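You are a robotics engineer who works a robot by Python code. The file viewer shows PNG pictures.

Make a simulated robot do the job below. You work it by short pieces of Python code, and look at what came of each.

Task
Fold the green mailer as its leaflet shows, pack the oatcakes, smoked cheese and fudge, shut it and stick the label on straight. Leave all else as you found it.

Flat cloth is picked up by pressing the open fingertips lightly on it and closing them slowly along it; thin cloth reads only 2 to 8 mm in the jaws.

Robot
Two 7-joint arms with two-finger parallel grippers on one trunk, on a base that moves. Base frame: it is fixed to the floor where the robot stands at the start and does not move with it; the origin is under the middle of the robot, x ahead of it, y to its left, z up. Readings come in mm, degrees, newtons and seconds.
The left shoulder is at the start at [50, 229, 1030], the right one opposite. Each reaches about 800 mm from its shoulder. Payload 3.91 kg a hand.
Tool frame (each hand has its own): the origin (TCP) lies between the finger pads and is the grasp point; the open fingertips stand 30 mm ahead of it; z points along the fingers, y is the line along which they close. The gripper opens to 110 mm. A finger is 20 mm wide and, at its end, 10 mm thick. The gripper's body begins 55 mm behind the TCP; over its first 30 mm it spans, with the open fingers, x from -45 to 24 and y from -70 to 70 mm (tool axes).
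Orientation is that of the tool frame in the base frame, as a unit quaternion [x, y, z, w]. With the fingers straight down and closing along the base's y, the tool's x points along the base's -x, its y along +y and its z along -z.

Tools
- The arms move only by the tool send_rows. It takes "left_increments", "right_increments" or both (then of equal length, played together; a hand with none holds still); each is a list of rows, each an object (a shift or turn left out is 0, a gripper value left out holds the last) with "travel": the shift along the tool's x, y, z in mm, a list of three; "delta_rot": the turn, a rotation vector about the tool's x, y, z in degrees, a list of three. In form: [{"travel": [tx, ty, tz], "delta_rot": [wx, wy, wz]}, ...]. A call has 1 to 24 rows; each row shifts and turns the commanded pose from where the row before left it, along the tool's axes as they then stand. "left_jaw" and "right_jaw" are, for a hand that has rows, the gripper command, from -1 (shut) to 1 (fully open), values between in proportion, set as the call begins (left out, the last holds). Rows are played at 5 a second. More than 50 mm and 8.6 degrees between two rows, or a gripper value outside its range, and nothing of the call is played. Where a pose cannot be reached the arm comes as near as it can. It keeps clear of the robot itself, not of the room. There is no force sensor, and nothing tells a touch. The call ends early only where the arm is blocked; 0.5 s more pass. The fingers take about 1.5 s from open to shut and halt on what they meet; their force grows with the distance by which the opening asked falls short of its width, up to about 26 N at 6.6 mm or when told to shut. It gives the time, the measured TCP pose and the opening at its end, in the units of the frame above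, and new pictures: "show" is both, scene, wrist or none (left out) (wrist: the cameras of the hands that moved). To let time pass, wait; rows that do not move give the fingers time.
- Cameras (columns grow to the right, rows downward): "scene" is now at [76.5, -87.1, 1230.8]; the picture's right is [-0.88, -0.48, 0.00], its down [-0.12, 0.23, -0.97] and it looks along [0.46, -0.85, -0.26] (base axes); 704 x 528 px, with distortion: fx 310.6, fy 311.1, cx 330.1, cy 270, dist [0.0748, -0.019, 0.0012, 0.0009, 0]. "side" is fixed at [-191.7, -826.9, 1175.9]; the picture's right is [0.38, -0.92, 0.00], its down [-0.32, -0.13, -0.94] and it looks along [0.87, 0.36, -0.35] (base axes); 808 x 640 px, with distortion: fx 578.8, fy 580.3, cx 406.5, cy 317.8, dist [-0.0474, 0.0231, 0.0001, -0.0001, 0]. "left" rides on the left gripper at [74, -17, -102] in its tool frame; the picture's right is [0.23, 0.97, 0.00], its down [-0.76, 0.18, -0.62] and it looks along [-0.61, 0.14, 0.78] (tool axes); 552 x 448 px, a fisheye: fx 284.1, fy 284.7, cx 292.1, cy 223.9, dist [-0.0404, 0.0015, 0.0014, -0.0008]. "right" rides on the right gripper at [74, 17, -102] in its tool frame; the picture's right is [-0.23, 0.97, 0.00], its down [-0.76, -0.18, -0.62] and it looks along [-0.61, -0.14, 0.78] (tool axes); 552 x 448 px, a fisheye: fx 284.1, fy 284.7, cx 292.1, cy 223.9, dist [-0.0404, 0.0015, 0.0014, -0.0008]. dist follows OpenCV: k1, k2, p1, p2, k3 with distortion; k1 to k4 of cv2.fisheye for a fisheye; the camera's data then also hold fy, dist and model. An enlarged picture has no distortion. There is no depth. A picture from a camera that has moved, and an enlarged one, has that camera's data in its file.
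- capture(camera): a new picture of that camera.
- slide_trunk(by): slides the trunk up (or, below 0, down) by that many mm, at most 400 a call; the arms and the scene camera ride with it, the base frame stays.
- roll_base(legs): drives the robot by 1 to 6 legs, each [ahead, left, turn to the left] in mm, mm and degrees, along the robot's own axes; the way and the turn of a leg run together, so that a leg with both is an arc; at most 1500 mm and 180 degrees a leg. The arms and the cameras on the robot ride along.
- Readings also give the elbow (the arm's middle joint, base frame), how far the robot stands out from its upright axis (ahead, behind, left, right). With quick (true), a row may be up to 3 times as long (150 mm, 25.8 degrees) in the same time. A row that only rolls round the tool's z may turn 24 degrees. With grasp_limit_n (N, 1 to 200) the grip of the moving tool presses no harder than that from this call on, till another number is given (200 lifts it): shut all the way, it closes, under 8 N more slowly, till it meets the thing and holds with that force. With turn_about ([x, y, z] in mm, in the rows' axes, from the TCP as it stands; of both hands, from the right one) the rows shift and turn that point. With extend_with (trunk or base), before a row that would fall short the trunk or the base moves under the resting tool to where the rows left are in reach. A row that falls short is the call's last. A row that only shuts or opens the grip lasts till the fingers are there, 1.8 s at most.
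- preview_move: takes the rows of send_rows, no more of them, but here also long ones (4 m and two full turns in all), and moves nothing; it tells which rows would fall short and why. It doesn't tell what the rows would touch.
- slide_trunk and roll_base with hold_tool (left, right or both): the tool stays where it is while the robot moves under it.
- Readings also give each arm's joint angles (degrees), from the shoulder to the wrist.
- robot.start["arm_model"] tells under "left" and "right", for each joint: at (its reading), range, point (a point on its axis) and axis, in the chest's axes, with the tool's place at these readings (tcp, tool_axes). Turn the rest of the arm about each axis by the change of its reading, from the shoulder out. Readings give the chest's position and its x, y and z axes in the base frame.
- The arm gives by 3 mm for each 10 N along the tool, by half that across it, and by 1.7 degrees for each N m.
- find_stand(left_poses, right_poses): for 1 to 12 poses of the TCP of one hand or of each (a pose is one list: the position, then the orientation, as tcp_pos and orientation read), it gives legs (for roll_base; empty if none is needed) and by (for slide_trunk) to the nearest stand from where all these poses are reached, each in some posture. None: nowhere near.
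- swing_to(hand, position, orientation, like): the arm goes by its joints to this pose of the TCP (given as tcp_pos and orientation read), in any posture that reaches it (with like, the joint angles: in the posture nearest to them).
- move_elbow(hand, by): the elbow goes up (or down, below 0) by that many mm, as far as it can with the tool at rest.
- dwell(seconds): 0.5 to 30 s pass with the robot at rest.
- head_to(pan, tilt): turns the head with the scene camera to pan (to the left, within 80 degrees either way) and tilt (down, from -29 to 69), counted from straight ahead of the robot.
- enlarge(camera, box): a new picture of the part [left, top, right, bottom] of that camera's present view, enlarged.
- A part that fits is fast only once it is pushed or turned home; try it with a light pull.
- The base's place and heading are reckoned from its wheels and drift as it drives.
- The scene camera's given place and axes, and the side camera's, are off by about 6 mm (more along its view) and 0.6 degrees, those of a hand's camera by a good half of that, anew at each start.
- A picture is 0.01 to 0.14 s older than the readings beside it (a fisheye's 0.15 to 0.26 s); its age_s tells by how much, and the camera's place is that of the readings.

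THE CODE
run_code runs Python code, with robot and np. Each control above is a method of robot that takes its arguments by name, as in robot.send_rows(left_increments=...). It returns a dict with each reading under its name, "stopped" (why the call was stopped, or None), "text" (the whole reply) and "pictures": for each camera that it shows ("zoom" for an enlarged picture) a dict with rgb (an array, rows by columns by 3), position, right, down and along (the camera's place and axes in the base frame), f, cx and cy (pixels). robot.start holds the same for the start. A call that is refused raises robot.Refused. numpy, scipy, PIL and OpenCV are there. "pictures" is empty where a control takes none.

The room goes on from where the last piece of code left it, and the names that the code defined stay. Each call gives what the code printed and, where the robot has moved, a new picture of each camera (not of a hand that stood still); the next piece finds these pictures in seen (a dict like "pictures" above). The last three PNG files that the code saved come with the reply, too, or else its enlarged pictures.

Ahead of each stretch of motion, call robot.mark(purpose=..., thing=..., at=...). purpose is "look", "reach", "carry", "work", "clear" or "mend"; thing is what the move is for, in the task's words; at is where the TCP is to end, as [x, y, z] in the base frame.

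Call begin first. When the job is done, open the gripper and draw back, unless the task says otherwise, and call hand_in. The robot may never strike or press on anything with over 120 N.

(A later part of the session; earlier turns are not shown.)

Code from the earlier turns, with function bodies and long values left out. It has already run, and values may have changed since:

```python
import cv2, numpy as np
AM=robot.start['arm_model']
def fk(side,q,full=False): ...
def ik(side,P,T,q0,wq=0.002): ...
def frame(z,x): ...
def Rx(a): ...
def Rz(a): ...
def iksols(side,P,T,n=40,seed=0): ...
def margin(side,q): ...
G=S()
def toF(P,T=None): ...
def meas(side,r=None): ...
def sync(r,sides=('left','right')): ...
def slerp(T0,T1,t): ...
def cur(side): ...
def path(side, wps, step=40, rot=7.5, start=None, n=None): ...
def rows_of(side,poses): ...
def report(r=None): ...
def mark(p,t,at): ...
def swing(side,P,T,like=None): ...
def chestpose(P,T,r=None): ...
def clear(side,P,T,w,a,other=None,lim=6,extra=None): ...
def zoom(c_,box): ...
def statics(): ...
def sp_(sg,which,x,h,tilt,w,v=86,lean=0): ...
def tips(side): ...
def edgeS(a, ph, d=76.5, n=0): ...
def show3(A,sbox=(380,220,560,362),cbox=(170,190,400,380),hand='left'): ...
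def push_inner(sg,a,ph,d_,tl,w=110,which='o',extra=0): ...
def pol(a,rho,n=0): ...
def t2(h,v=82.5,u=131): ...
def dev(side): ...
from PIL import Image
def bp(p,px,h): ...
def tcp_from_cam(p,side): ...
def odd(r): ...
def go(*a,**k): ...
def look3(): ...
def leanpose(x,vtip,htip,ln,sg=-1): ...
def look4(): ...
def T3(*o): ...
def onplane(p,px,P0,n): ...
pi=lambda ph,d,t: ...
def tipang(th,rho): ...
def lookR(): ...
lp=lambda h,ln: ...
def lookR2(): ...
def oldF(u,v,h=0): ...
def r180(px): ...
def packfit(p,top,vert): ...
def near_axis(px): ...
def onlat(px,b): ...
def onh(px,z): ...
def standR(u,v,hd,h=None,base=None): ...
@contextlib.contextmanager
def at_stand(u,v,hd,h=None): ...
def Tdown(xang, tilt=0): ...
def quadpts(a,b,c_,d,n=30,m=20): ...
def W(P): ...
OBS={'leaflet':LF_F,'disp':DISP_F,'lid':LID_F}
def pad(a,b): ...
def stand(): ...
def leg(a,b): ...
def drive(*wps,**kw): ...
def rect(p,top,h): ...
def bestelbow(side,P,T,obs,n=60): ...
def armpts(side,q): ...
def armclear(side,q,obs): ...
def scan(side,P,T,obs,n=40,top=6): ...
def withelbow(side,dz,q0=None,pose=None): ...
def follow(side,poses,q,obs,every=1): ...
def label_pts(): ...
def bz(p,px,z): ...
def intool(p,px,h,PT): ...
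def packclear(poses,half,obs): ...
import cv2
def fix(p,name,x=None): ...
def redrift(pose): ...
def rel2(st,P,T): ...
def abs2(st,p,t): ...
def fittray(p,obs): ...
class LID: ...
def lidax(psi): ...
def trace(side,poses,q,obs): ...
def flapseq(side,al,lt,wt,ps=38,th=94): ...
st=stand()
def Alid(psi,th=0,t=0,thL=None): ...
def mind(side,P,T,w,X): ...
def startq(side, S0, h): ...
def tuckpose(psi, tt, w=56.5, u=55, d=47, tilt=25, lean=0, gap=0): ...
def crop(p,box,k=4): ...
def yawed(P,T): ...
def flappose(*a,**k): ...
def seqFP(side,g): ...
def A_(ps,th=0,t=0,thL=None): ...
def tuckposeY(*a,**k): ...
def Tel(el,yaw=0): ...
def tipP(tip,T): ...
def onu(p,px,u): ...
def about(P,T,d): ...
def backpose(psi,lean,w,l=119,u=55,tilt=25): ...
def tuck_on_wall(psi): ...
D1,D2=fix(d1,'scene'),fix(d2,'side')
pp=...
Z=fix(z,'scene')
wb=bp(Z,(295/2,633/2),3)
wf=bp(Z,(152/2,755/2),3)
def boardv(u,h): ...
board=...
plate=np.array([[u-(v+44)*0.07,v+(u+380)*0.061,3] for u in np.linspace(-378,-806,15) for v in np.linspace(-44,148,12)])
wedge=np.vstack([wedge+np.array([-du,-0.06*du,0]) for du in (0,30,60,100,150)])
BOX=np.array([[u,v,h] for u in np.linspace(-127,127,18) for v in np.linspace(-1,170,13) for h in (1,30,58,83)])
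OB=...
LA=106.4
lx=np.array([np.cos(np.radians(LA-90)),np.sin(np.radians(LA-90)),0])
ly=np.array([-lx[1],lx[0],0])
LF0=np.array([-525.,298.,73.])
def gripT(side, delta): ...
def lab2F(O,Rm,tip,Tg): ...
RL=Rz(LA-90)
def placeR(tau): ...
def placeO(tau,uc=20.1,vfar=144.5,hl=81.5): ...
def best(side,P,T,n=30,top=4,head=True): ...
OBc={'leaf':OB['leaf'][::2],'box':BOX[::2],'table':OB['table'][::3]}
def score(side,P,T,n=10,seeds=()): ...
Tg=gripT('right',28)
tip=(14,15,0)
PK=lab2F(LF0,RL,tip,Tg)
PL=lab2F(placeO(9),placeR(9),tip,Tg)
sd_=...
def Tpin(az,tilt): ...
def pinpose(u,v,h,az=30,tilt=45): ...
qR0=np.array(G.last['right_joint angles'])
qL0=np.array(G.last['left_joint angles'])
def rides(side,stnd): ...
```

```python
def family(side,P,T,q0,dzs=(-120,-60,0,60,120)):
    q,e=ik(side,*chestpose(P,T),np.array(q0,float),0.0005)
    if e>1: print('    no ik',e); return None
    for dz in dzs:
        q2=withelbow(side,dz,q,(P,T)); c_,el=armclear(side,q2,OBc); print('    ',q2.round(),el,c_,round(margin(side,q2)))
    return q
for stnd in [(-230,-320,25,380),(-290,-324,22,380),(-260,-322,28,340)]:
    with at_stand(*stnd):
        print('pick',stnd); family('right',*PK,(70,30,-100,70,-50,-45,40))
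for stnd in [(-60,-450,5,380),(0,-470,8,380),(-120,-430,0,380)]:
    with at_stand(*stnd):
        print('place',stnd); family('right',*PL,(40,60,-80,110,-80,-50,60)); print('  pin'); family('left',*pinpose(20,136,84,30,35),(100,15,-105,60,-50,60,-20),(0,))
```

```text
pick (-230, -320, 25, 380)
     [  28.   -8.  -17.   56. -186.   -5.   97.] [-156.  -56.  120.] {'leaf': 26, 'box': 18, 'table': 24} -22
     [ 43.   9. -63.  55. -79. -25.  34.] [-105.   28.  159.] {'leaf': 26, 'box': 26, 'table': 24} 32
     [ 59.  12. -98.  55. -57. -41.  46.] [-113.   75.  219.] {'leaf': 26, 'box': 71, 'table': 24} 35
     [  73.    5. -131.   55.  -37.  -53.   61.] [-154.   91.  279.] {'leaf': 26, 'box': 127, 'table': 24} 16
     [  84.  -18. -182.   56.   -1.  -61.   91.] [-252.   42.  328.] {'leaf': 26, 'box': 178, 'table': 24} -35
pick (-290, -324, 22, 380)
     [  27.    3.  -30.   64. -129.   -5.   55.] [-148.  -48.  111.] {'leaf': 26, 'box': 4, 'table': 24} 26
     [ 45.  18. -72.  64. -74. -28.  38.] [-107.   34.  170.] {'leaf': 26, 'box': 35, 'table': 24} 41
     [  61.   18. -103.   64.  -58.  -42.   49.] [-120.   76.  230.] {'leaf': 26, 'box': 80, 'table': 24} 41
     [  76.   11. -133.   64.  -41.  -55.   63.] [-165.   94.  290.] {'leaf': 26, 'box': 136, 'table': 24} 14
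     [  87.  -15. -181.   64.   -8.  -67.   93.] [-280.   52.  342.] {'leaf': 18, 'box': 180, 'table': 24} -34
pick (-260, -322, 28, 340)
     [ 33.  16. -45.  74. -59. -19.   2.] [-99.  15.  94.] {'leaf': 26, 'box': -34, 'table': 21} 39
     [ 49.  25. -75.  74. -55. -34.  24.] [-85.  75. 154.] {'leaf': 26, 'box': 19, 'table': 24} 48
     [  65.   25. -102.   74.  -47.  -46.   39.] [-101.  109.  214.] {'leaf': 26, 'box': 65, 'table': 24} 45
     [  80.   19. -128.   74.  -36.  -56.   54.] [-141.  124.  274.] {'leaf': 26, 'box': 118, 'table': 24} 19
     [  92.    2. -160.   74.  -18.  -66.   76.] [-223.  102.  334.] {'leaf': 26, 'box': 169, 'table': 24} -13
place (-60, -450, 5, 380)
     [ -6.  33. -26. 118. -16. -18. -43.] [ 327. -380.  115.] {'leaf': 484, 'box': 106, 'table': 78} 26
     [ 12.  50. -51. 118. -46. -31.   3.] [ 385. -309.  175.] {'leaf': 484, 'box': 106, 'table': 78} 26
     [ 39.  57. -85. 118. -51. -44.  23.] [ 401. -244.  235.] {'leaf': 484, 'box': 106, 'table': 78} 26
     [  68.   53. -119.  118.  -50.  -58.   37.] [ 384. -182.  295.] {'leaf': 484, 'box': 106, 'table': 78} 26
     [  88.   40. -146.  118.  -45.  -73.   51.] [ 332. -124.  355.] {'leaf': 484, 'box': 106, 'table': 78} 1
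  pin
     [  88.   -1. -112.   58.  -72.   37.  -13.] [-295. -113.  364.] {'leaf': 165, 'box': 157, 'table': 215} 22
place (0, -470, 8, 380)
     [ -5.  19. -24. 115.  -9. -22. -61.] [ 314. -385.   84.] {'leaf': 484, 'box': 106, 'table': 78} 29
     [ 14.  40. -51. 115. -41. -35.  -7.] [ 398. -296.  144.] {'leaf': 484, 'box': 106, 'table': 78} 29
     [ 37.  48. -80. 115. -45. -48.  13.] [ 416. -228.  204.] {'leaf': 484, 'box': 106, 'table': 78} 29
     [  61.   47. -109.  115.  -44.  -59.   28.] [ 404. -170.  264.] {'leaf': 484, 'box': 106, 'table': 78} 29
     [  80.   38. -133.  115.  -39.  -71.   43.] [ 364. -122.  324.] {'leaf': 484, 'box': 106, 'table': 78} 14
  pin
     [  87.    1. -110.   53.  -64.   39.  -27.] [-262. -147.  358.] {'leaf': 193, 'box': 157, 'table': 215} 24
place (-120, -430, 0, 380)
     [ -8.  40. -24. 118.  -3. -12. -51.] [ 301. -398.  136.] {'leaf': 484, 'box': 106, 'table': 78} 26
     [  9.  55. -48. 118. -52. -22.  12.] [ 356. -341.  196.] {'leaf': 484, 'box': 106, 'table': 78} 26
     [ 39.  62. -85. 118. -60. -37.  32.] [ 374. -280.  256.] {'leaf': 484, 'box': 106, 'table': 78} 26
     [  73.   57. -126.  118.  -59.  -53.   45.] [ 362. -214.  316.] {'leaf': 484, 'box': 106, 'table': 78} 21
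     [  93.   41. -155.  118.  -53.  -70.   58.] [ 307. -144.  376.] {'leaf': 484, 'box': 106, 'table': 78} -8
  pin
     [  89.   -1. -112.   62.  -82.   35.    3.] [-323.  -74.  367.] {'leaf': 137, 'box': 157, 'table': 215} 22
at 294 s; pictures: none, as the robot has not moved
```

```python
SP=(-250,-322,25,372)
DISP=np.array([LF0+lx*a+ly*b+np.array([0,0,h-73]) for a in np.linspace(-60,60,10) for b in np.linspace(30,135,9) for h in (2,25,50,73)])
ex={'leaf':OB['leaf'],'box':BOX,'disp':DISP}
for k in np.linspace(0,1,5):
    s4=tuple(np.array(st)*(1-k)+np.array(SP[:3])*k)+(SP[3],)
    r0,l0=rides('right',s4),rides('left',s4)
    with at_stand(*s4): print(np.round(s4),r0[0].round(),l0[0].round(),armclear('left',qL0,OBc)[0],clear('left',*l0,63,None,lim=90,extra=ex),'|',clear('right',*r0,18,None,lim=90,extra=ex))
PRE=(PK[0]-100*PK[1][:,2]+np.array([10,0,75]),PK[1])
with at_stand(*SP):
    q1,e=ik('right',*chestpose(*PRE),np.array([72,25,-112,80,-55,-45,52.]),0.0005); q1=withelbow('right',285-armpts('right',q1)[3][2],q1,PRE); print(q1.round(),e)
    A=np.array(G.last['chest axes']); c0=np.array(G.last['chest position'])
    for k in np.linspace(0,1,9):
        q=qR0*(1-k)+q1*k; p_,t_=fk('right',q); P,T=toF(A.T@p_+c0,A.T@t_)
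        print(P.round(),*armclear('right',q,OBc),clear('right',P,T,24,None,other=('left',*l0,63),lim=70,extra=ex))
    q=follow('right',path('right',[(PK[0]-45*PK[1][:,2]+np.array([0,0,5]),PK[1]),PK],start=PRE,step=30),q1,OBc,1)
print(clear('right',*PK,24,None,lim=40,extra=ex))
```

```text
[  -4. -398.    2.  372.] [273.  31. 375.] [ 40.  16. 358.] {'leaf': 267, 'box': 413, 'table': 387}  | 
[ -66. -379.    8.  372.] [167.  76. 375.] [-63.  37. 358.] {'leaf': 258, 'box': 417, 'table': 389}  | 
[-127. -360.   13.  372.] [ 59. 116. 375.] [-167.   54.  358.] {'leaf': 239, 'box': 432, 'table': 392}  | 
[-189. -341.   19.  372.] [-52. 151. 375.] [-270.   67.  358.] {'leaf': 212, 'box': 468, 'table': 395}  | 
[-250. -322.   25.  372.] [-163.  181.  375.] [-372.   75.  358.] {'leaf': 209, 'box': 519, 'table': 398} f-/leaf:53 F-/leaf:79 | 
[  72.   36. -110.  102.  -40.  -59.   31.] 6.863639787744735e-05
[-162.  182.  375.] {'leaf': 347, 'box': 290, 'table': 319} [163.  24. 427.] 
[-236.  181.  353.] {'leaf': 299, 'box': 288, 'table': 319} [143.  44. 426.] 
[-301.  177.  335.] {'leaf': 249, 'box': 283, 'table': 319} [121.  63. 419.] f-/OTHER:52 F-/OTHER:65
[-355.  175.  319.] {'leaf': 199, 'box': 276, 'table': 318} [ 98.  81. 408.] f+/OTHER:63 f-/OTHER:33 F+/OTHER:63 F-/OTHER:30 rail/OTHER:53 conn/OTHER:57 f-/leaf:64
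[-395.  181.  302.] {'leaf': 151, 'box': 259, 'table': 305} [ 75.  95. 391.] f-/OTHER:52 F+/OTHER:64 F-/OTHER:35 rail/OTHER:20 body/OTHER:41 conn/OTHER:17 f-/leaf:68 F-/leaf:69 conn/leaf:64
[-422.  193.  278.] {'leaf': 110, 'box': 216, 'table': 252} [ 51. 106. 369.] F-/OTHER:50 rail/OTHER:19 body/OTHER:17 conn/OTHER:23 neck/OTHER:46 F-/leaf:66 rail/leaf:56 body/leaf:62 conn/leaf:34
[-435.  208.  244.] {'leaf': 83, 'box': 175, 'table': 197} [ 28. 113. 344.] rail/OTHER:42 body/OTHER:36 conn/OTHER:51 neck/OTHER:59 F-/leaf:65 rail/leaf:48 body/leaf:46 conn/leaf:25 neck/leaf:47
[-432.  220.  200.] {'leaf': 69, 'box': 136, 'table': 144} [  6. 115. 316.] rail/leaf:48 body/leaf:42 conn/leaf:35 neck/leaf:44 wrist/leaf:62
[-415.  223.  148.] {'leaf': 56, 'box': 101, 'table': 94} [-15. 111. 285.] rail/leaf:67 body/leaf:54 conn/leaf:50 neck/leaf:50 wrist/leaf:48
0 [-427.  233.  130.] err 0.0 [  71.   33. -110.   96.  -41.  -57.   33.] [-31. 110. 275.] {'leaf': 53, 'box': 94, 'table': 78}
1 [-439.  243.  113.] err 0.0 [  69.   30. -110.   90.  -43.  -56.   36.] [-47. 108. 265.] {'leaf': 55, 'box': 87, 'table': 60}
2 [-451.  253.   96.] err 0.0 [  67.   26. -110.   83.  -45.  -54.   39.] [-64. 105. 255.] {'leaf': 60, 'box': 82, 'table': 41}
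3 [-463.  263.   78.] err 0.0 [  66.   23. -110.   76.  -47.  -52.   43.] [-82. 100. 245.] {'leaf': 41, 'box': 79, 'table': 24}
4 [-479.  279.   76.] err 0.0 [  66.   19. -110.   69.  -48.  -50.   46.] [-101.   97.  243.] {'leaf': 31, 'box': 82, 'table': 22}
5 [-495.  295.   73.] err 0.0 [  66.   15. -109.   62.  -49.  -46.   49.] [-121.   92.  240.] {'leaf': 26, 'box': 88, 'table': 24}
neck/leaf:36 wrist/leaf:22 f+/disp:9 f-/disp:15 F+/disp:35 F-/disp:37 rail/table:14.2 body/table:12.2 conn/table:34.2 neck/table:36.2 wrist/table:26.2 cam/table:34.2
at 294 s; pictures: none, as the robot has not moved
```

```python
LP=(np.array([-75,10,205.]),Tpin(28,33))
L=path('left',[LP],step=35,rot=8)
t=robot.preview_move(left_increments=rows_of('left',L))['text']; print(t)
q=follow('left',L,np.array(G.last['left_joint angles']),OBc,2)
if 'every row' in t:
    mark('clear','lid',LP[0]); r=go(L=L,lw=0)
    mark('reach','label',PK[0])
    c0={s_:G.cmd[s_] for s_ in ('left','right')}; z0=G.last['chest position'][2]
    r=robot.slide_trunk(by=199); sync(r); odd(r); report(r)
```

```text
every row is in reach
0 [ 13.  19. 171.] err 0.0 [ 125.   23. -104.   95.  -44.   64.  -19.] [-340. -113.  338.] {'leaf': 158, 'box': 227, 'table': 221}
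2 [-46.  13. 194.] err 0.0 [ 134.   35. -108.  107.  -50.   58.   -6.] [-401. -163.  352.] {'leaf': 183, 'box': 245, 'table': 233}
3 [-75.  10. 205.] err 0.0 [ 138.   41. -110.  112.  -53.   57.    1.] [-426. -191.  353.] {'leaf': 198, 'box': 256, 'table': 237}
left  P[-73.1   8.9 205.2] dev[ 1.9 -1.1  0.2] rot[-0.  -0.1  0.1] w=0.1 q=[ 139.   40. -111.  112.  -53.   56.    1.] el=[-427. -190.  355.]
right P[276.9  36.6 176. ] dev[ 0.9 -0.6 -0.5] rot[-0.2  0.  -0.1] w=18.5 q=[121.  74. -91. 117. -79.  86.  23.] el=[ 514. -234.  226.]
t 295.1 stopped None chest [  -0.9 -395.4  173.6]
left  P[-72.9  10.  404.7] dev[0. 0. 0.] rot[0. 0. 0.] w=0.1 q=[ 139.   40. -111.  112.  -52.   56.    0.] el=[-425. -191.  556.]
right P[276.8  36.8 374. ] dev[0. 0. 0.] rot[0. 0. 0.] w=18.5 q=[122.  74. -92. 117. -79.  85.  23.] el=[ 515. -239.  431.]
t 298.1 stopped None chest [  -2.3 -396.5  374. ]
at 298 s; pictures: scene, right, left, side
```

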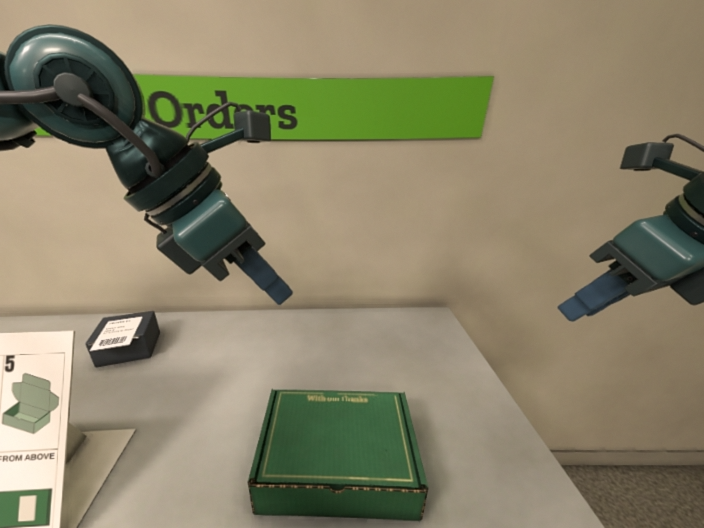

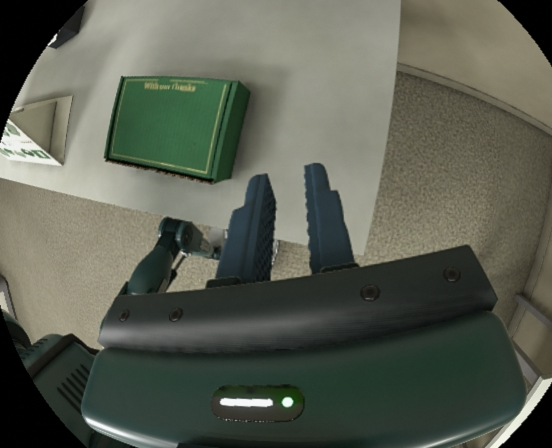

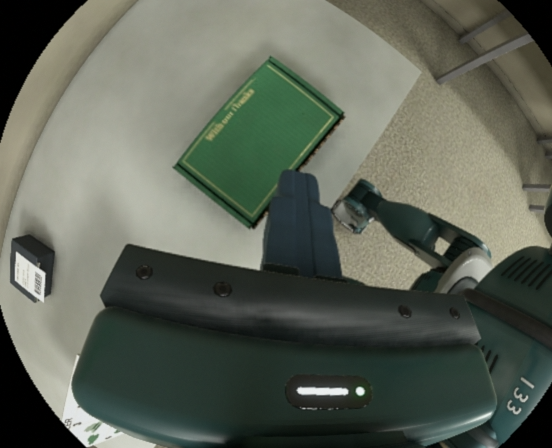

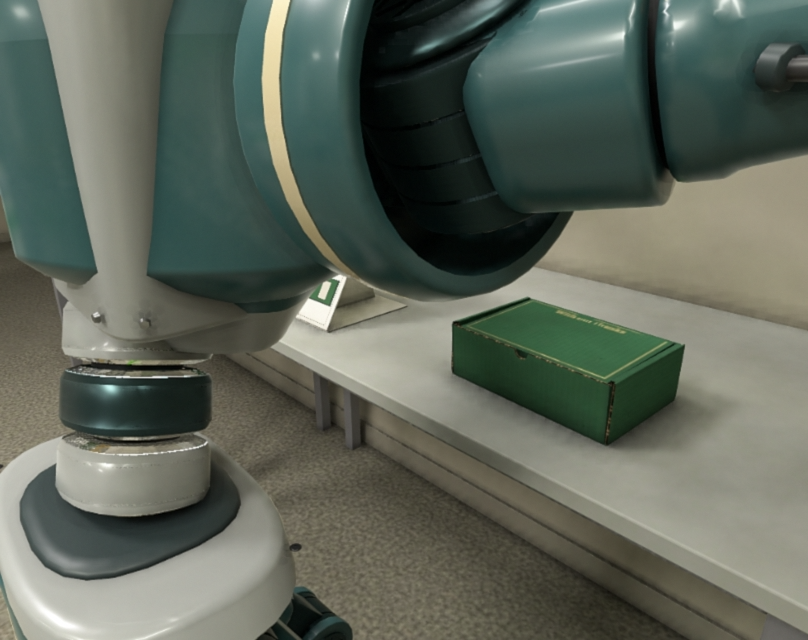

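```python
bs=zoom('scene',(235,375,445,528)); Image.fromarray(bs['rgb']).resize((1408,1050),Image.BICUBIC).save('a.png')
bq=zoom('side',(440,270,700,460)); Image.fromarray(bq['rgb']).resize((1616,1282),Image.BICUBIC).save('b.png')
d3=zoom('scene',(65,295,185,385)); Image.fromarray(d3['rgb']).resize((1408,1050),Image.BICUBIC).save('c.png')
```

```text
at 298 s; pictures: a.png, b.png, c.png
```

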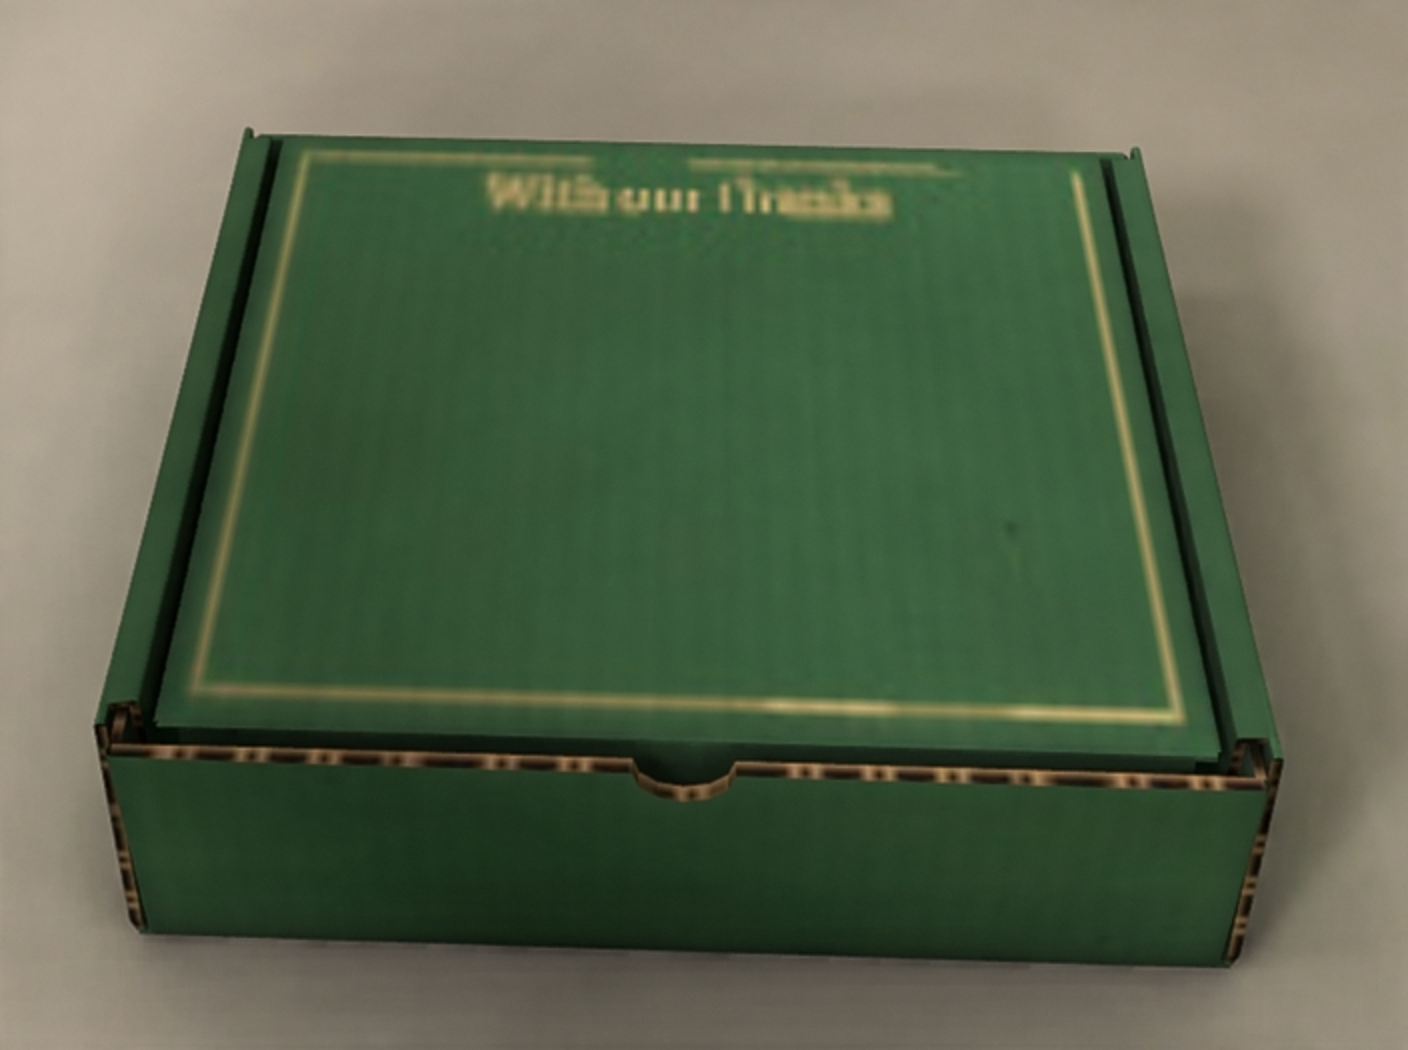

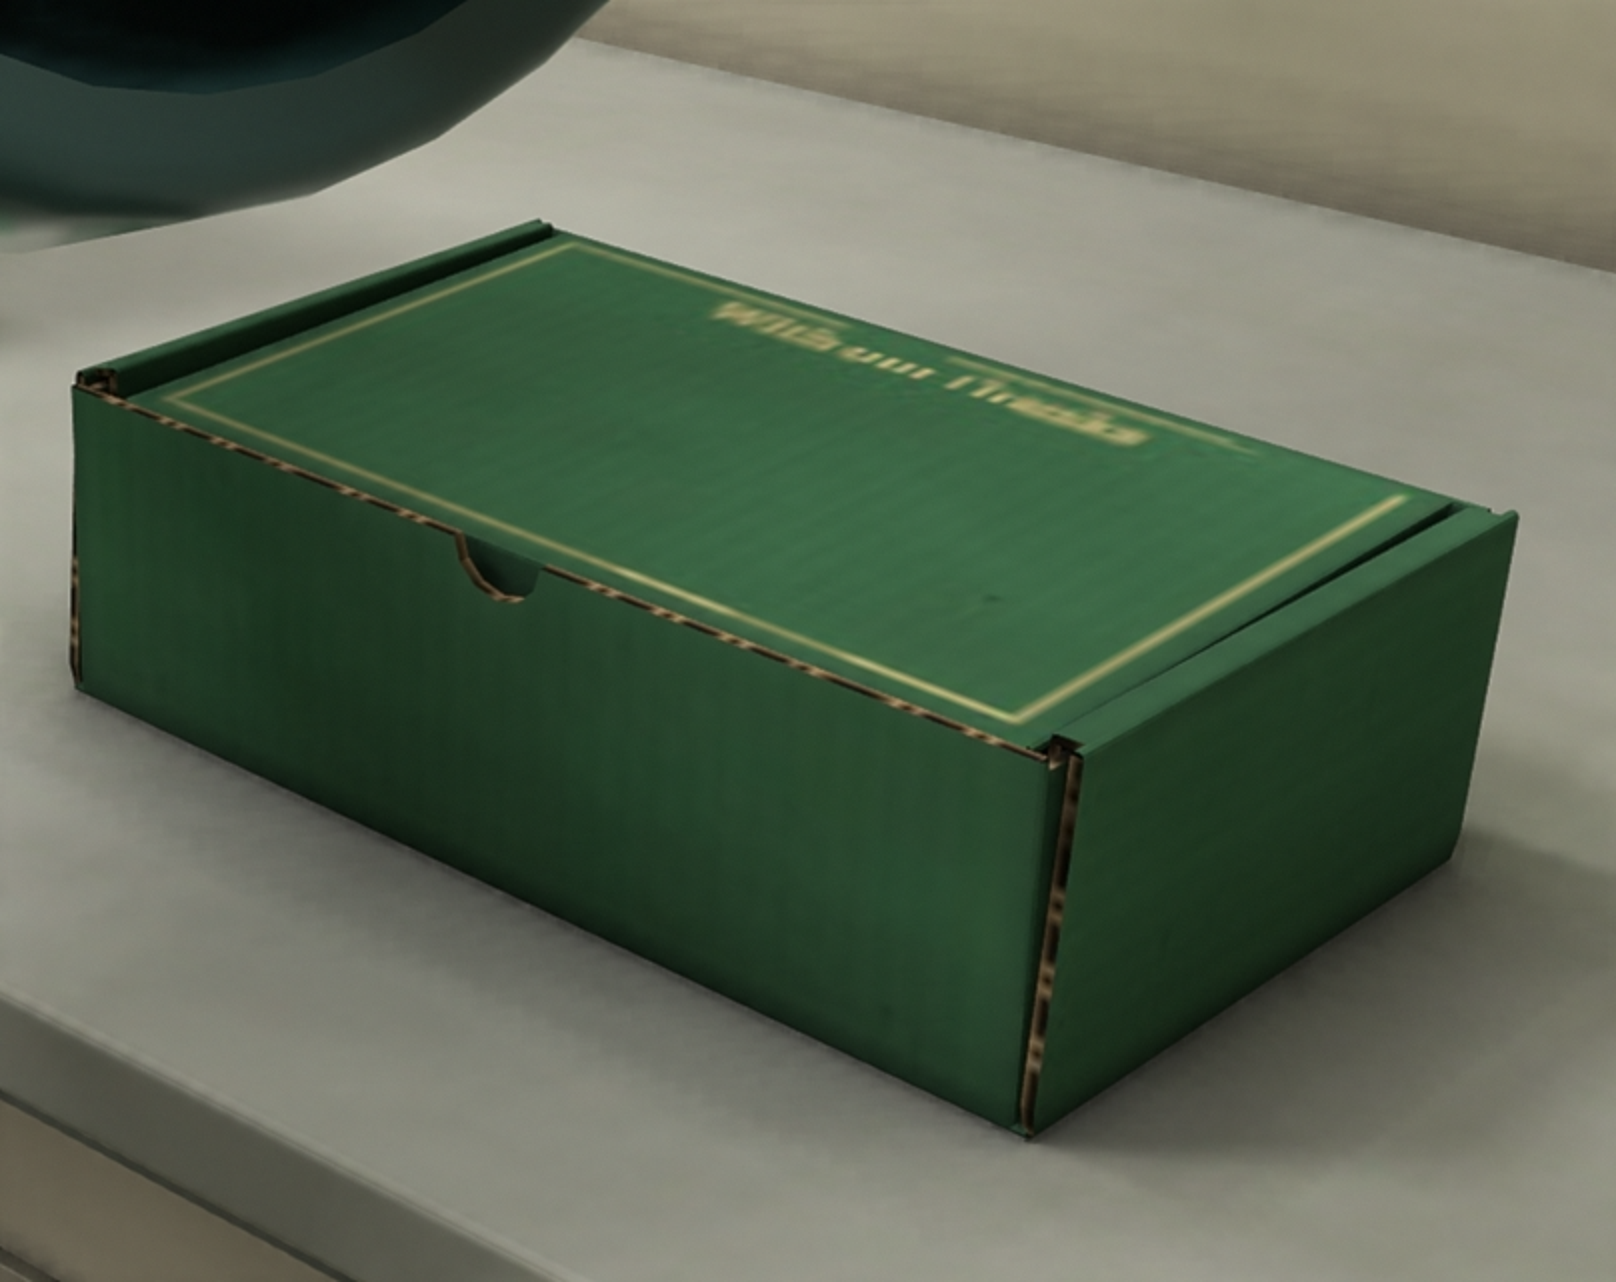

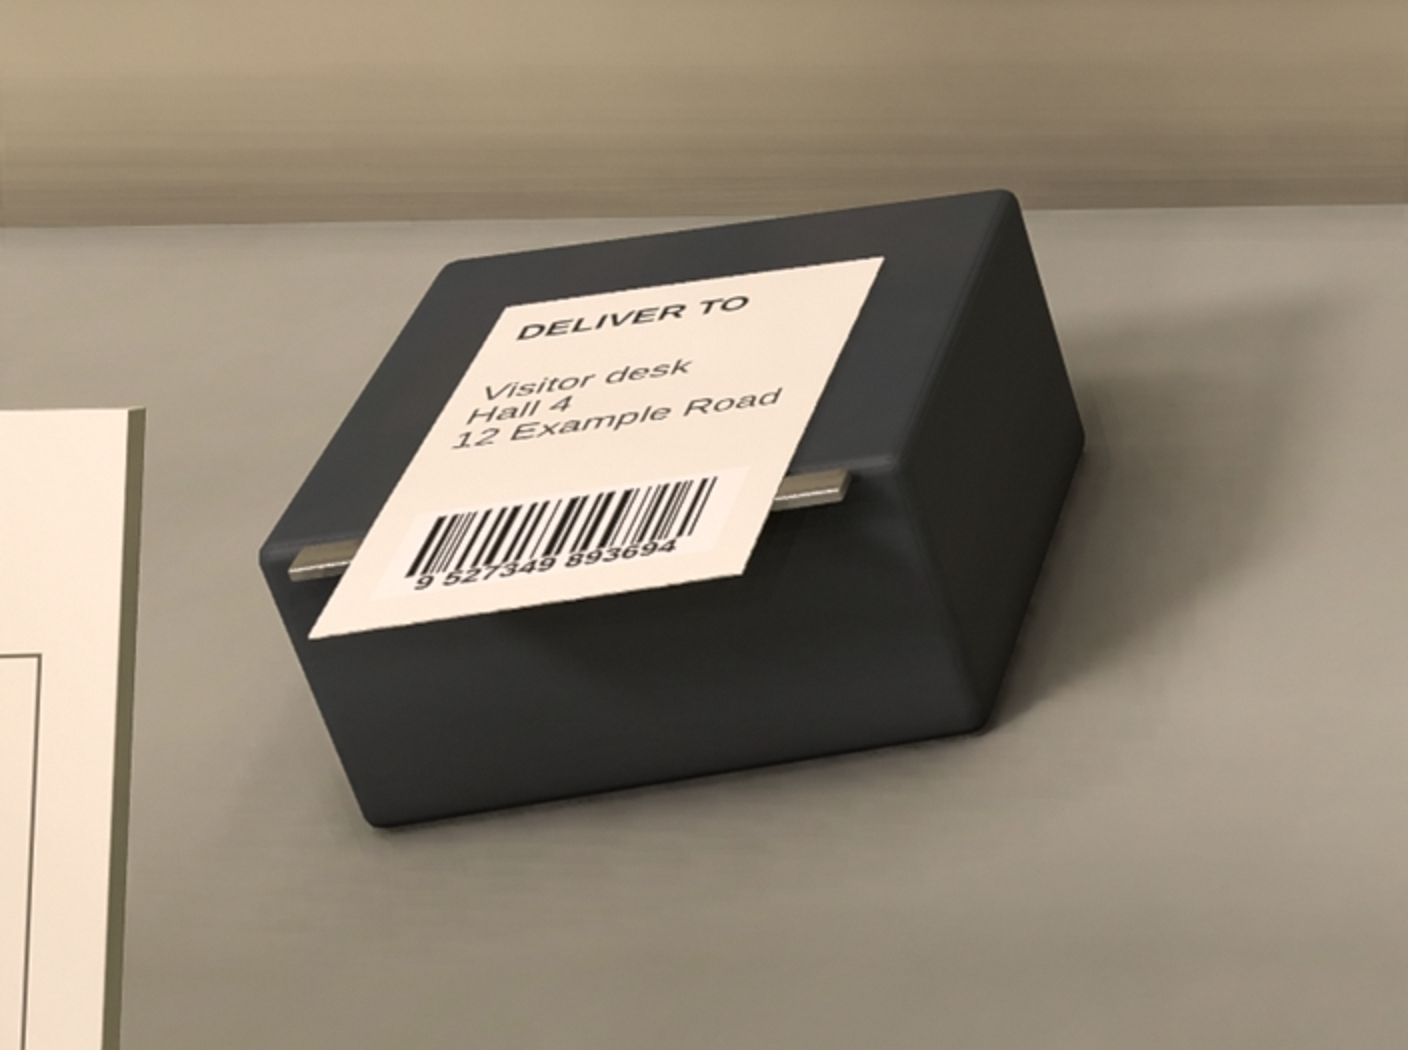

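```python
BS,BQ,D3=fix(bs,'scene'),fix(bq,'side'),fix(d3,'scene')
lm={'gFL':((196,688),(168,402)),'gFR':((1180,716),(1016,718)),'gBL':((304,155),(571,245)),'gBR':((1077,175),(1402,497)),'stBL':((247,129),(541,220)),'stBR':((1136,149),(1516,513)),'stFL':((97,727),(78,376)),'stFR':((1279,761),(1082,757)),'fbL':((140,932),(78,687)),'fbR':((1233,965),(1028,1136))}
LM={}
for k,(a,b_) in lm.items():
    X,e=T3((BS,a[0]/2,a[1]/2),(BQ,b_[0]/2,b_[1]/2)); LM[k]=X; print(k,X,e,bp(BS,(a[0]/2,a[1]/2),{'g':80,'s':81.5,'f':1.5}[k[0]]))
p3={'lFL':(308,638),'lFR':(742,574),'lBR':(885,257),'lBL':(507,307),'barFR':(838,488),'barFL':(289,570),'dBotFR':(985,730),'dBotFL':(372,828)}
for k,c_ in p3.items():
    a,b_=pp[k]; print(k,T3((D1,a[0]/2,a[1]/2),(D3,c_[0]/2,c_[1]/2)),T3((D2,b_[0]/2,b_[1]/2),(D3,c_[0]/2,c_[1]/2)),bp(D3,(c_[0]/2,c_[1]/2),73 if 'Bot' not in k else 0.8))
```

```text
gFL [-108.9   16.4   76.4] [0.4, 0.4] [-107.9   14.5   80. ]
gFR [106.9  16.2  78. ] [0.7, 0.7] [106.9  15.6  80. ]
gBL [-110.   163.    80.5] [0.1, 0.1] [-110.2  163.2   80. ]
gBR [106.6 161.8  81.3] [0.3, 0.3] [107.1 163.3  80. ]
stBL [-127.8  172.6   80.3] [0.7, 0.7] [-127.8  170.7   81.5]
stBR [125.2 172.8  80.4] [0.0, 0.0] [124.9 171.8  81.5]
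stFL [-127.5    5.5   80. ] [0.1, 0.1] [-127.     4.7   81.5]
stFR [125.7   6.1  80.6] [0.5, 0.5] [125.8   6.   81.5]
fbL [-126.2    6.4    1. ] [0.3, 0.3] [-126.3    5.9    1.5]
fbR [125.5   6.6   1.6] [0.9, 0.9] [126.1   7.5   1.5]
lFL (array([-556.2,  280.4,   75.3]), [0.2, 0.2]) (array([-557.2,  283.9,   73.9]), [2.0, 2.0]) [-559.   282.9   73. ]
lFR (array([-484. ,  303.2,   74.4]), [0.2, 0.2]) (array([-484.7,  306.3,   73.3]), [1.8, 1.8]) [-485.6  304.8   73. ]
lBR (array([-516.8,  411.6,   75.8]), [0.0, 0.0]) (array([-518.2,  416.3,   74.1]), [1.9, 1.9]) [-519.9  415.5   73. ]
lBL (array([-590.5,  390.6,   75.1]), [0.0, 0.0]) (array([-591.1,  393.9,   74.2]), [1.9, 1.9]) [-593.1  393.5   73. ]
barFR (array([-481.1,  331.7,   73.8]), [0.4, 0.4]) (array([-481.6,  334.2,   73.1]), [1.7, 1.7]) [-482.2  332.5   73. ]
barFL (array([-575.1,  301.1,   74.7]), [0.2, 0.2]) (array([-576.6,  304.7,   73.1]), [1.8, 1.8]) [-577.3  303.    73. ]
dBotFR (array([-475.4,  343.3,   -0.6]), [0.1, 0.1]) (array([-474. ,  343.9,    0.3]), [1.7, 1.7]) [-474.2  341.6    0.8]
dBotFL (array([-587.1,  308. ,    0.7]), [0.3, 0.3]) (array([-588.3,  311.8,   -1.1]), [2.2, 2.2]) [-587.1  307.7    0.8]
at 298 s; pictures: none, as the robot has not moved
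```

```python
LA=106.9; lx=np.array([np.cos(np.radians(LA-90)),np.sin(np.radians(LA-90)),0]); ly=np.array([-lx[1],lx[0],0]); RL=Rz(LA-90)
LF0=np.array([-521.1,293,74.]); Tg=gripT('right',28); tip=(13,17,0)
PK=lab2F(LF0,RL,tip,Tg)
DISP=np.array([LF0+lx*a+ly*b+np.array([0,0,h-74]) for a in np.linspace(-60,60,16) for b in np.linspace(31.5,137,9) for h in (2,25,50,62,73)]+[LF0+lx*a+ly*25.5+np.array([0,0,h]) for a in np.linspace(-50,50,40) for h in (-1,-4)])
ex={'leaf':OB['leaf'],'box':BOX+np.array([0,4,0]),'disp':DISP}
print(PK[0],clear('right',*PK,24,None,lim=30,extra=ex), clear('right',*PK,0,None,lim=10,extra=ex))
SP=(-250,-322,25,374)
PRE=(PK[0]-95*PK[1][:,2]+np.array([30,10,130]),PK[1])
with at_stand(*SP):
    cp=chestpose(*PRE)
    q1,e=ik('right',*cp,np.array([72,36,-110,102,-40,-59,31.]),0.0005); q1=withelbow('right',335-armpts('right',q1)[3][2],q1,PRE); print(PRE[0].round(),q1.round(),e)
    q=follow('right',path('right',[(PK[0]-45*PK[1][:,2]+np.array([0,0,10]),PK[1]),PK],start=PRE,step=35),q1,OBc,1)
A=np.array(G.last['chest axes']); c0=np.array(G.last['chest position']); PRE0=toF(A.T@cp[0]+c0,A.T@cp[1]); print('here',PRE0[0].round())
qR0=np.array(G.last['right_joint angles']); qL0=np.array(G.last['left_joint angles'])
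for k in np.linspace(0,1,9):
    q=qR0*(1-k)+q1*k; p_,t_=fk('right',q); P,T=toF(A.T@p_+c0,A.T@t_)
    print(P.round(),*armclear('right',q,OBc),clear('right',P,T,24,None,other=('left',*cur('left'),0),lim=80,extra=ex))
for k in np.linspace(0,1,6):
    s4=tuple(np.array(stand())*(1-k)+np.array(SP[:3])*k)+(SP[3],); l0=rides('left',s4)
    r_=standR(*s4); A2=np.array(r_['chest axes']); r0=toF(A2.T@cp[0]+np.array(r_['chest position']),A2.T@cp[1])
    with at_stand(*s4): print(np.round(s4),r0[0].round(),l0[0].round(),armclear('right',q1,OBc)[0],clear('left',*l0,0,None,lim=90,extra=ex),'|',clear('right',*r0,18,None,lim=80,extra=ex))
```

```text
[-492.43  291.79   74.  ] wrist/leaf:24 f+/disp:7 f-/disp:12 F+/disp:29 rail/table:15.2 body/table:13.2 wrist/table:27.2 f+/disp:2 f-/disp:2
[-395.  235.  204.] [  83.   41. -114.  109.  -34.  -57.   30.] 0.0001604735028015134
0 [-412.  241.  174.] err 0.0 [  79.   37. -114.  103.  -37.  -57.   33.] [-13. 118. 317.] {'leaf': 62, 'box': 124, 'table': 121}
1 [-428.  247.  144.] err 0.0 [  76.   32. -114.   95.  -40.  -56.   37.] [-36. 117. 298.] {'leaf': 58, 'box': 110, 'table': 90}
2 [-444.  254.  114.] err 0.0 [  72.   28. -114.   87.  -43.  -56.   40.] [-59. 113. 279.] {'leaf': 59, 'box': 97, 'table': 60}
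3 [-461.  260.   84.] err 0.0 [  69.   23. -115.   78.  -46.  -54.   45.] [-84. 105. 260.] {'leaf': 48, 'box': 87, 'table': 29}
4 [-477.  276.   79.] err 0.0 [  68.   19. -114.   71.  -46.  -51.   48.] [-102.  101.  255.] {'leaf': 35, 'box': 92, 'table': 25}
5 [-492.  292.   74.] err 0.0 [  68.   15. -114.   63.  -48.  -48.   51.] [-123.   95.  251.] {'leaf': 27, 'box': 96, 'table': 24}
here [ 82. 176. 204.]
[276.  36. 375.] {'leaf': 690, 'box': 413, 'table': 378} [ 513. -238.  430.] 
[208.  58. 357.] {'leaf': 676, 'box': 413, 'table': 375} [ 504. -216.  431.] 
[148.  74. 345.] {'leaf': 642, 'box': 382, 'table': 370} [ 494. -193.  427.] 
[100.  90. 337.] {'leaf': 608, 'box': 336, 'table': 362} [ 482. -171.  420.] 
[ 68. 109. 328.] {'leaf': 577, 'box': 288, 'table': 330} [ 470. -151.  409.] 
[ 50. 132. 313.] {'leaf': 550, 'box': 238, 'table': 285} [ 456. -132.  395.] 
[ 49. 154. 287.] {'leaf': 526, 'box': 188, 'table': 239} [ 441. -115.  377.] 
[ 60. 171. 250.] {'leaf': 505, 'box': 140, 'table': 193} [ 425. -102.  357.] 
[ 82. 176. 204.] {'leaf': 485, 'box': 93, 'table': 149} [408. -91. 335.] rail/box:61 body/box:59 wrist/box:73
[  -4. -398.    2.  374.] [ 81. 171. 204.] [-74.   6. 405.] {'leaf': 484, 'box': 93, 'table': 150}  | rail/box:62 body/box:60 wrist/box:74
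[ -53. -382.    6.  374.] [-14. 191. 204.] [-156.   14.  405.] {'leaf': 401, 'box': 91, 'table': 149}  | rail/box:62 body/box:60 wrist/box:74
[-103. -367.   11.  374.] [-110.  208.  204.] [-236.   19.  405.] {'leaf': 318, 'box': 91, 'table': 151}  | rail/box:62 body/box:60 wrist/box:74
[-152. -352.   16.  374.] [-206.  220.  204.] [-316.   22.  405.] {'leaf': 235, 'box': 91, 'table': 149}  | rail/box:63 body/box:60 wrist/box:74
[-201. -337.   20.  374.] [-301.  229.  204.] [-395.   23.  405.] {'leaf': 152, 'box': 100, 'table': 149}  | wrist/box:74
[-250. -322.   25.  374.] [-395.  235.  204.] [-473.   21.  405.] {'leaf': 72, 'box': 141, 'table': 151}  | rail/leaf:62 body/leaf:58 conn/leaf:43 neck/leaf:54 wrist/leaf:69
at 298 s; pictures: none, as the robot has not moved
```

```python
mark('reach','label',PK[0])
r=swing('right',*PRE0,like=q1); odd(r)
print(toF(*meas('right'))[1].round(2), PRE0[1].round(2))
```

```text
left  P[-73.9   8.5 405.3] dev[-1.  -1.5  0.6] rot[-0.  -0.1 -0.1] w=0.1 q=[ 139.   40. -111.  112.  -52.   56.    0.] el=[-425. -191.  556.]
right P[ 82.8 175.1 203.2] dev[0. 0. 0.] rot[0. 0. 0.] w=18.5 q=[  83.   41. -114.  110.  -34.  -57.   30.] el=[409. -89. 336.]
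t 301.8 stopped None chest [  -2.4 -396.6  374.2]
[[ 0.93  0.   -0.37]
 [ 0.37  0.    0.93]
 [ 0.   -1.    0.  ]] [[ 0.93  0.   -0.37]
 [ 0.37 -0.    0.93]
 [-0.   -1.   -0.  ]]
at 302 s; pictures: scene, right, side
```

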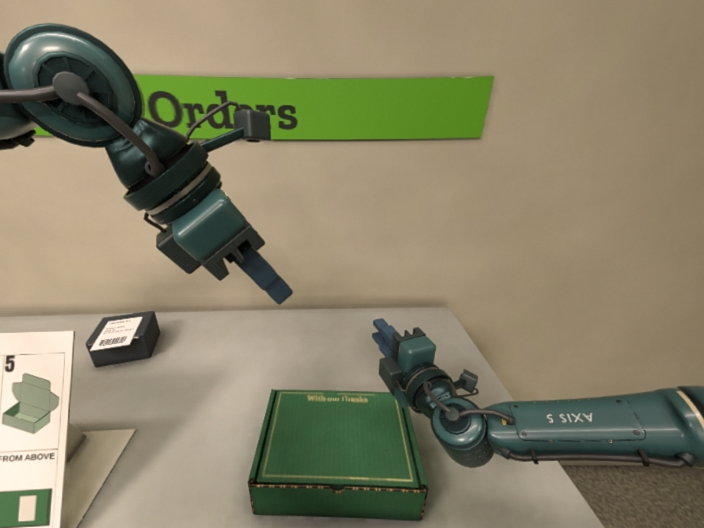

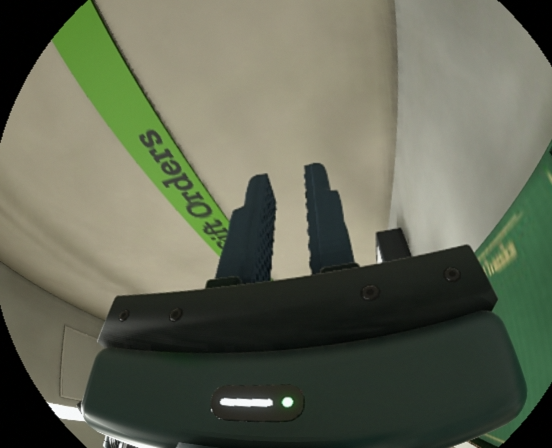

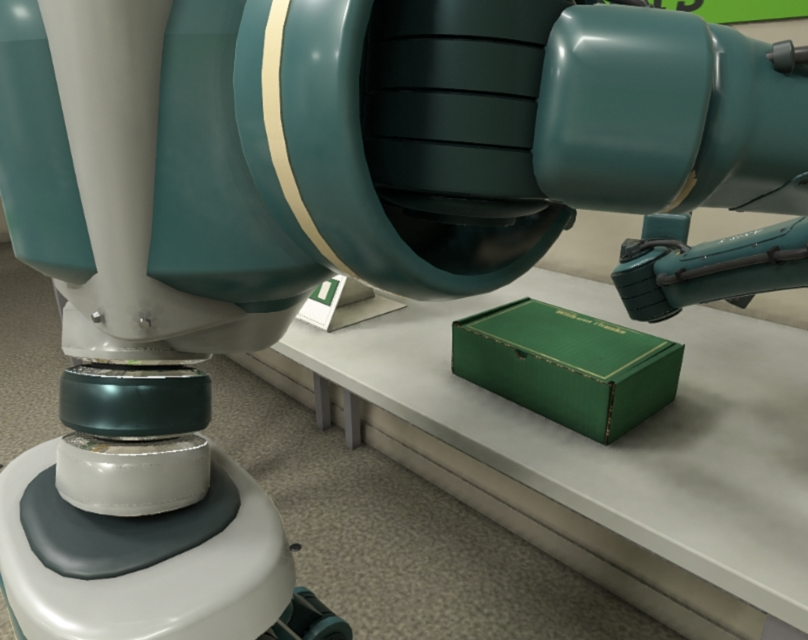

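```python
mark('reach','label',PK[0])
r=drive(SP[:3]); print(r['stopped'])
```

```text
legs [[131.4, 223.0, 23.2]]
left  P[-467.    28.   404.1] dev[0. 0. 0.] rot[0. 0. 0.] w=0.1 q=[ 139.   40. -111.  112.  -52.   56.    0.] el=[-717. -291.  556.]
right P[-386.3  242.   204.6] dev[0. 0. 0.] rot[0. 0. 0.] w=18.5 q=[  83.   41. -114.  110.  -34.  -57.   30.] el=[ 15. 121. 336.]
t 304.7 stopped None chest [-247.3 -320.2  373.5]
stand [-248.5 -316.8   24.3]
None
at 305 s; pictures: scene, right, left, side
```

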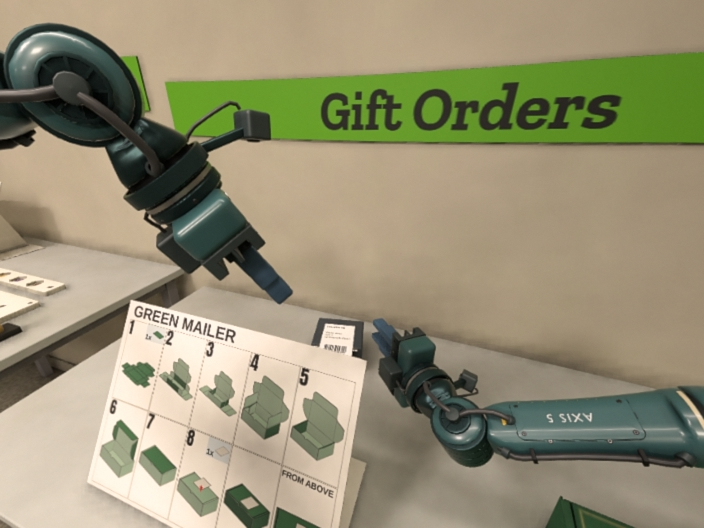

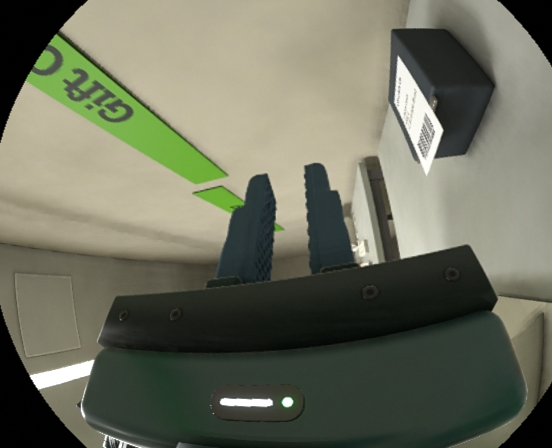

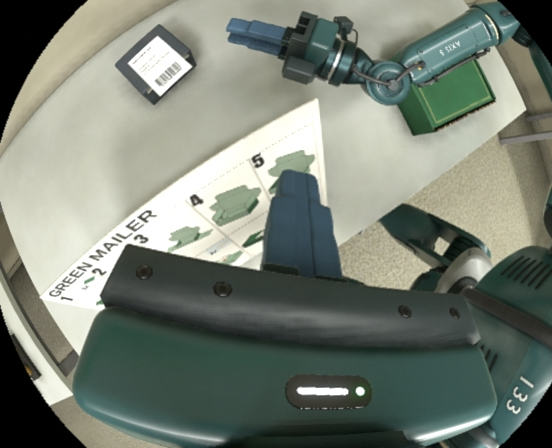

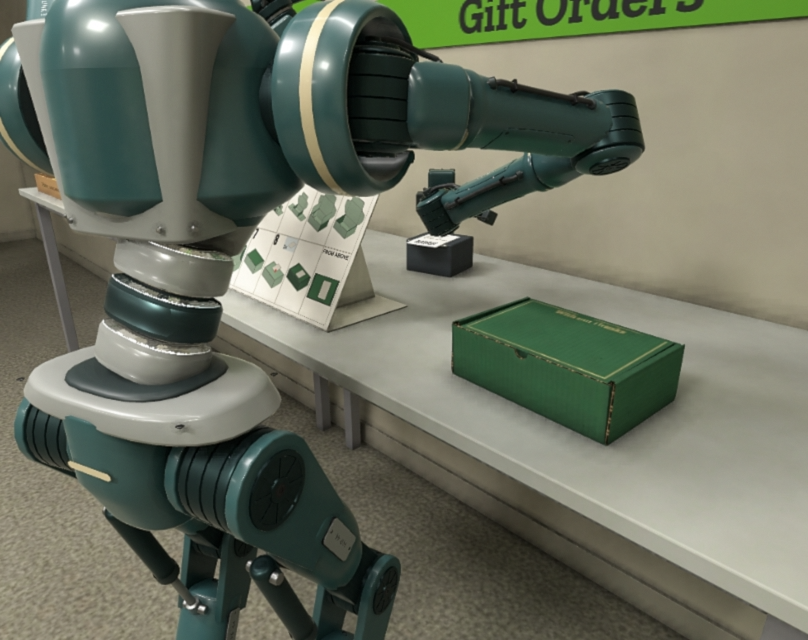

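```python
zl=zoom('left',(105,15,210,115)); zr=zoom('right',(365,15,510,185)); zs=zoom('scene',(295,305,385,375))
im=Image.new('RGB',(1104,1104)); im.paste(Image.fromarray(zl['rgb']),(0,0)); im.paste(Image.fromarray(zr['rgb']),(552,0)); im.paste(Image.fromarray(zs['rgb']),(0,560)); im.save('a.png')
z8=zoom('scene',(140,400,350,528)); Image.fromarray(z8['rgb']).resize((1408,1050),Image.BICUBIC).save('b.png')
def corners(p,thr=150):
    g=cv2.cvtColor(p['rgb'],cv2.COLOR_RGB2GRAY); return g
def quad(p,seed,tol=None):
    # sub-pixel corners of the bright label around seed
    g=cv2.cvtColor(p['rgb'],cv2.COLOR_RGB2GRAY).astype(float); thr=tol or 0.62*np.percentile(g[seed[1]-8:seed[1]+8,seed[0]-8:seed[0]+8],85)
    m=(g>thr).astype(np.uint8); n,lab=cv2.connectedComponents(m); ids,cn=np.unique(lab[seed[1]-8:seed[1]+8,seed[0]-8:seed[0]+8],return_counts=True); cn[ids==0]=0
    m=(lab==ids[np.argmax(cn)]).astype(np.uint8); c_=max(cv2.findContours(m,cv2.RETR_EXTERNAL,cv2.CHAIN_APPROX_NONE)[0],key=len)
    return cv2.approxPolyDP(c_,4,True)[:,0]
print(zl['rgb'].shape,zr['rgb'].shape,zs['rgb'].shape)
```

```text
(552, 552, 3) (552, 552, 3) (525, 704, 3)
at 305 s; pictures: a.png, b.png
```

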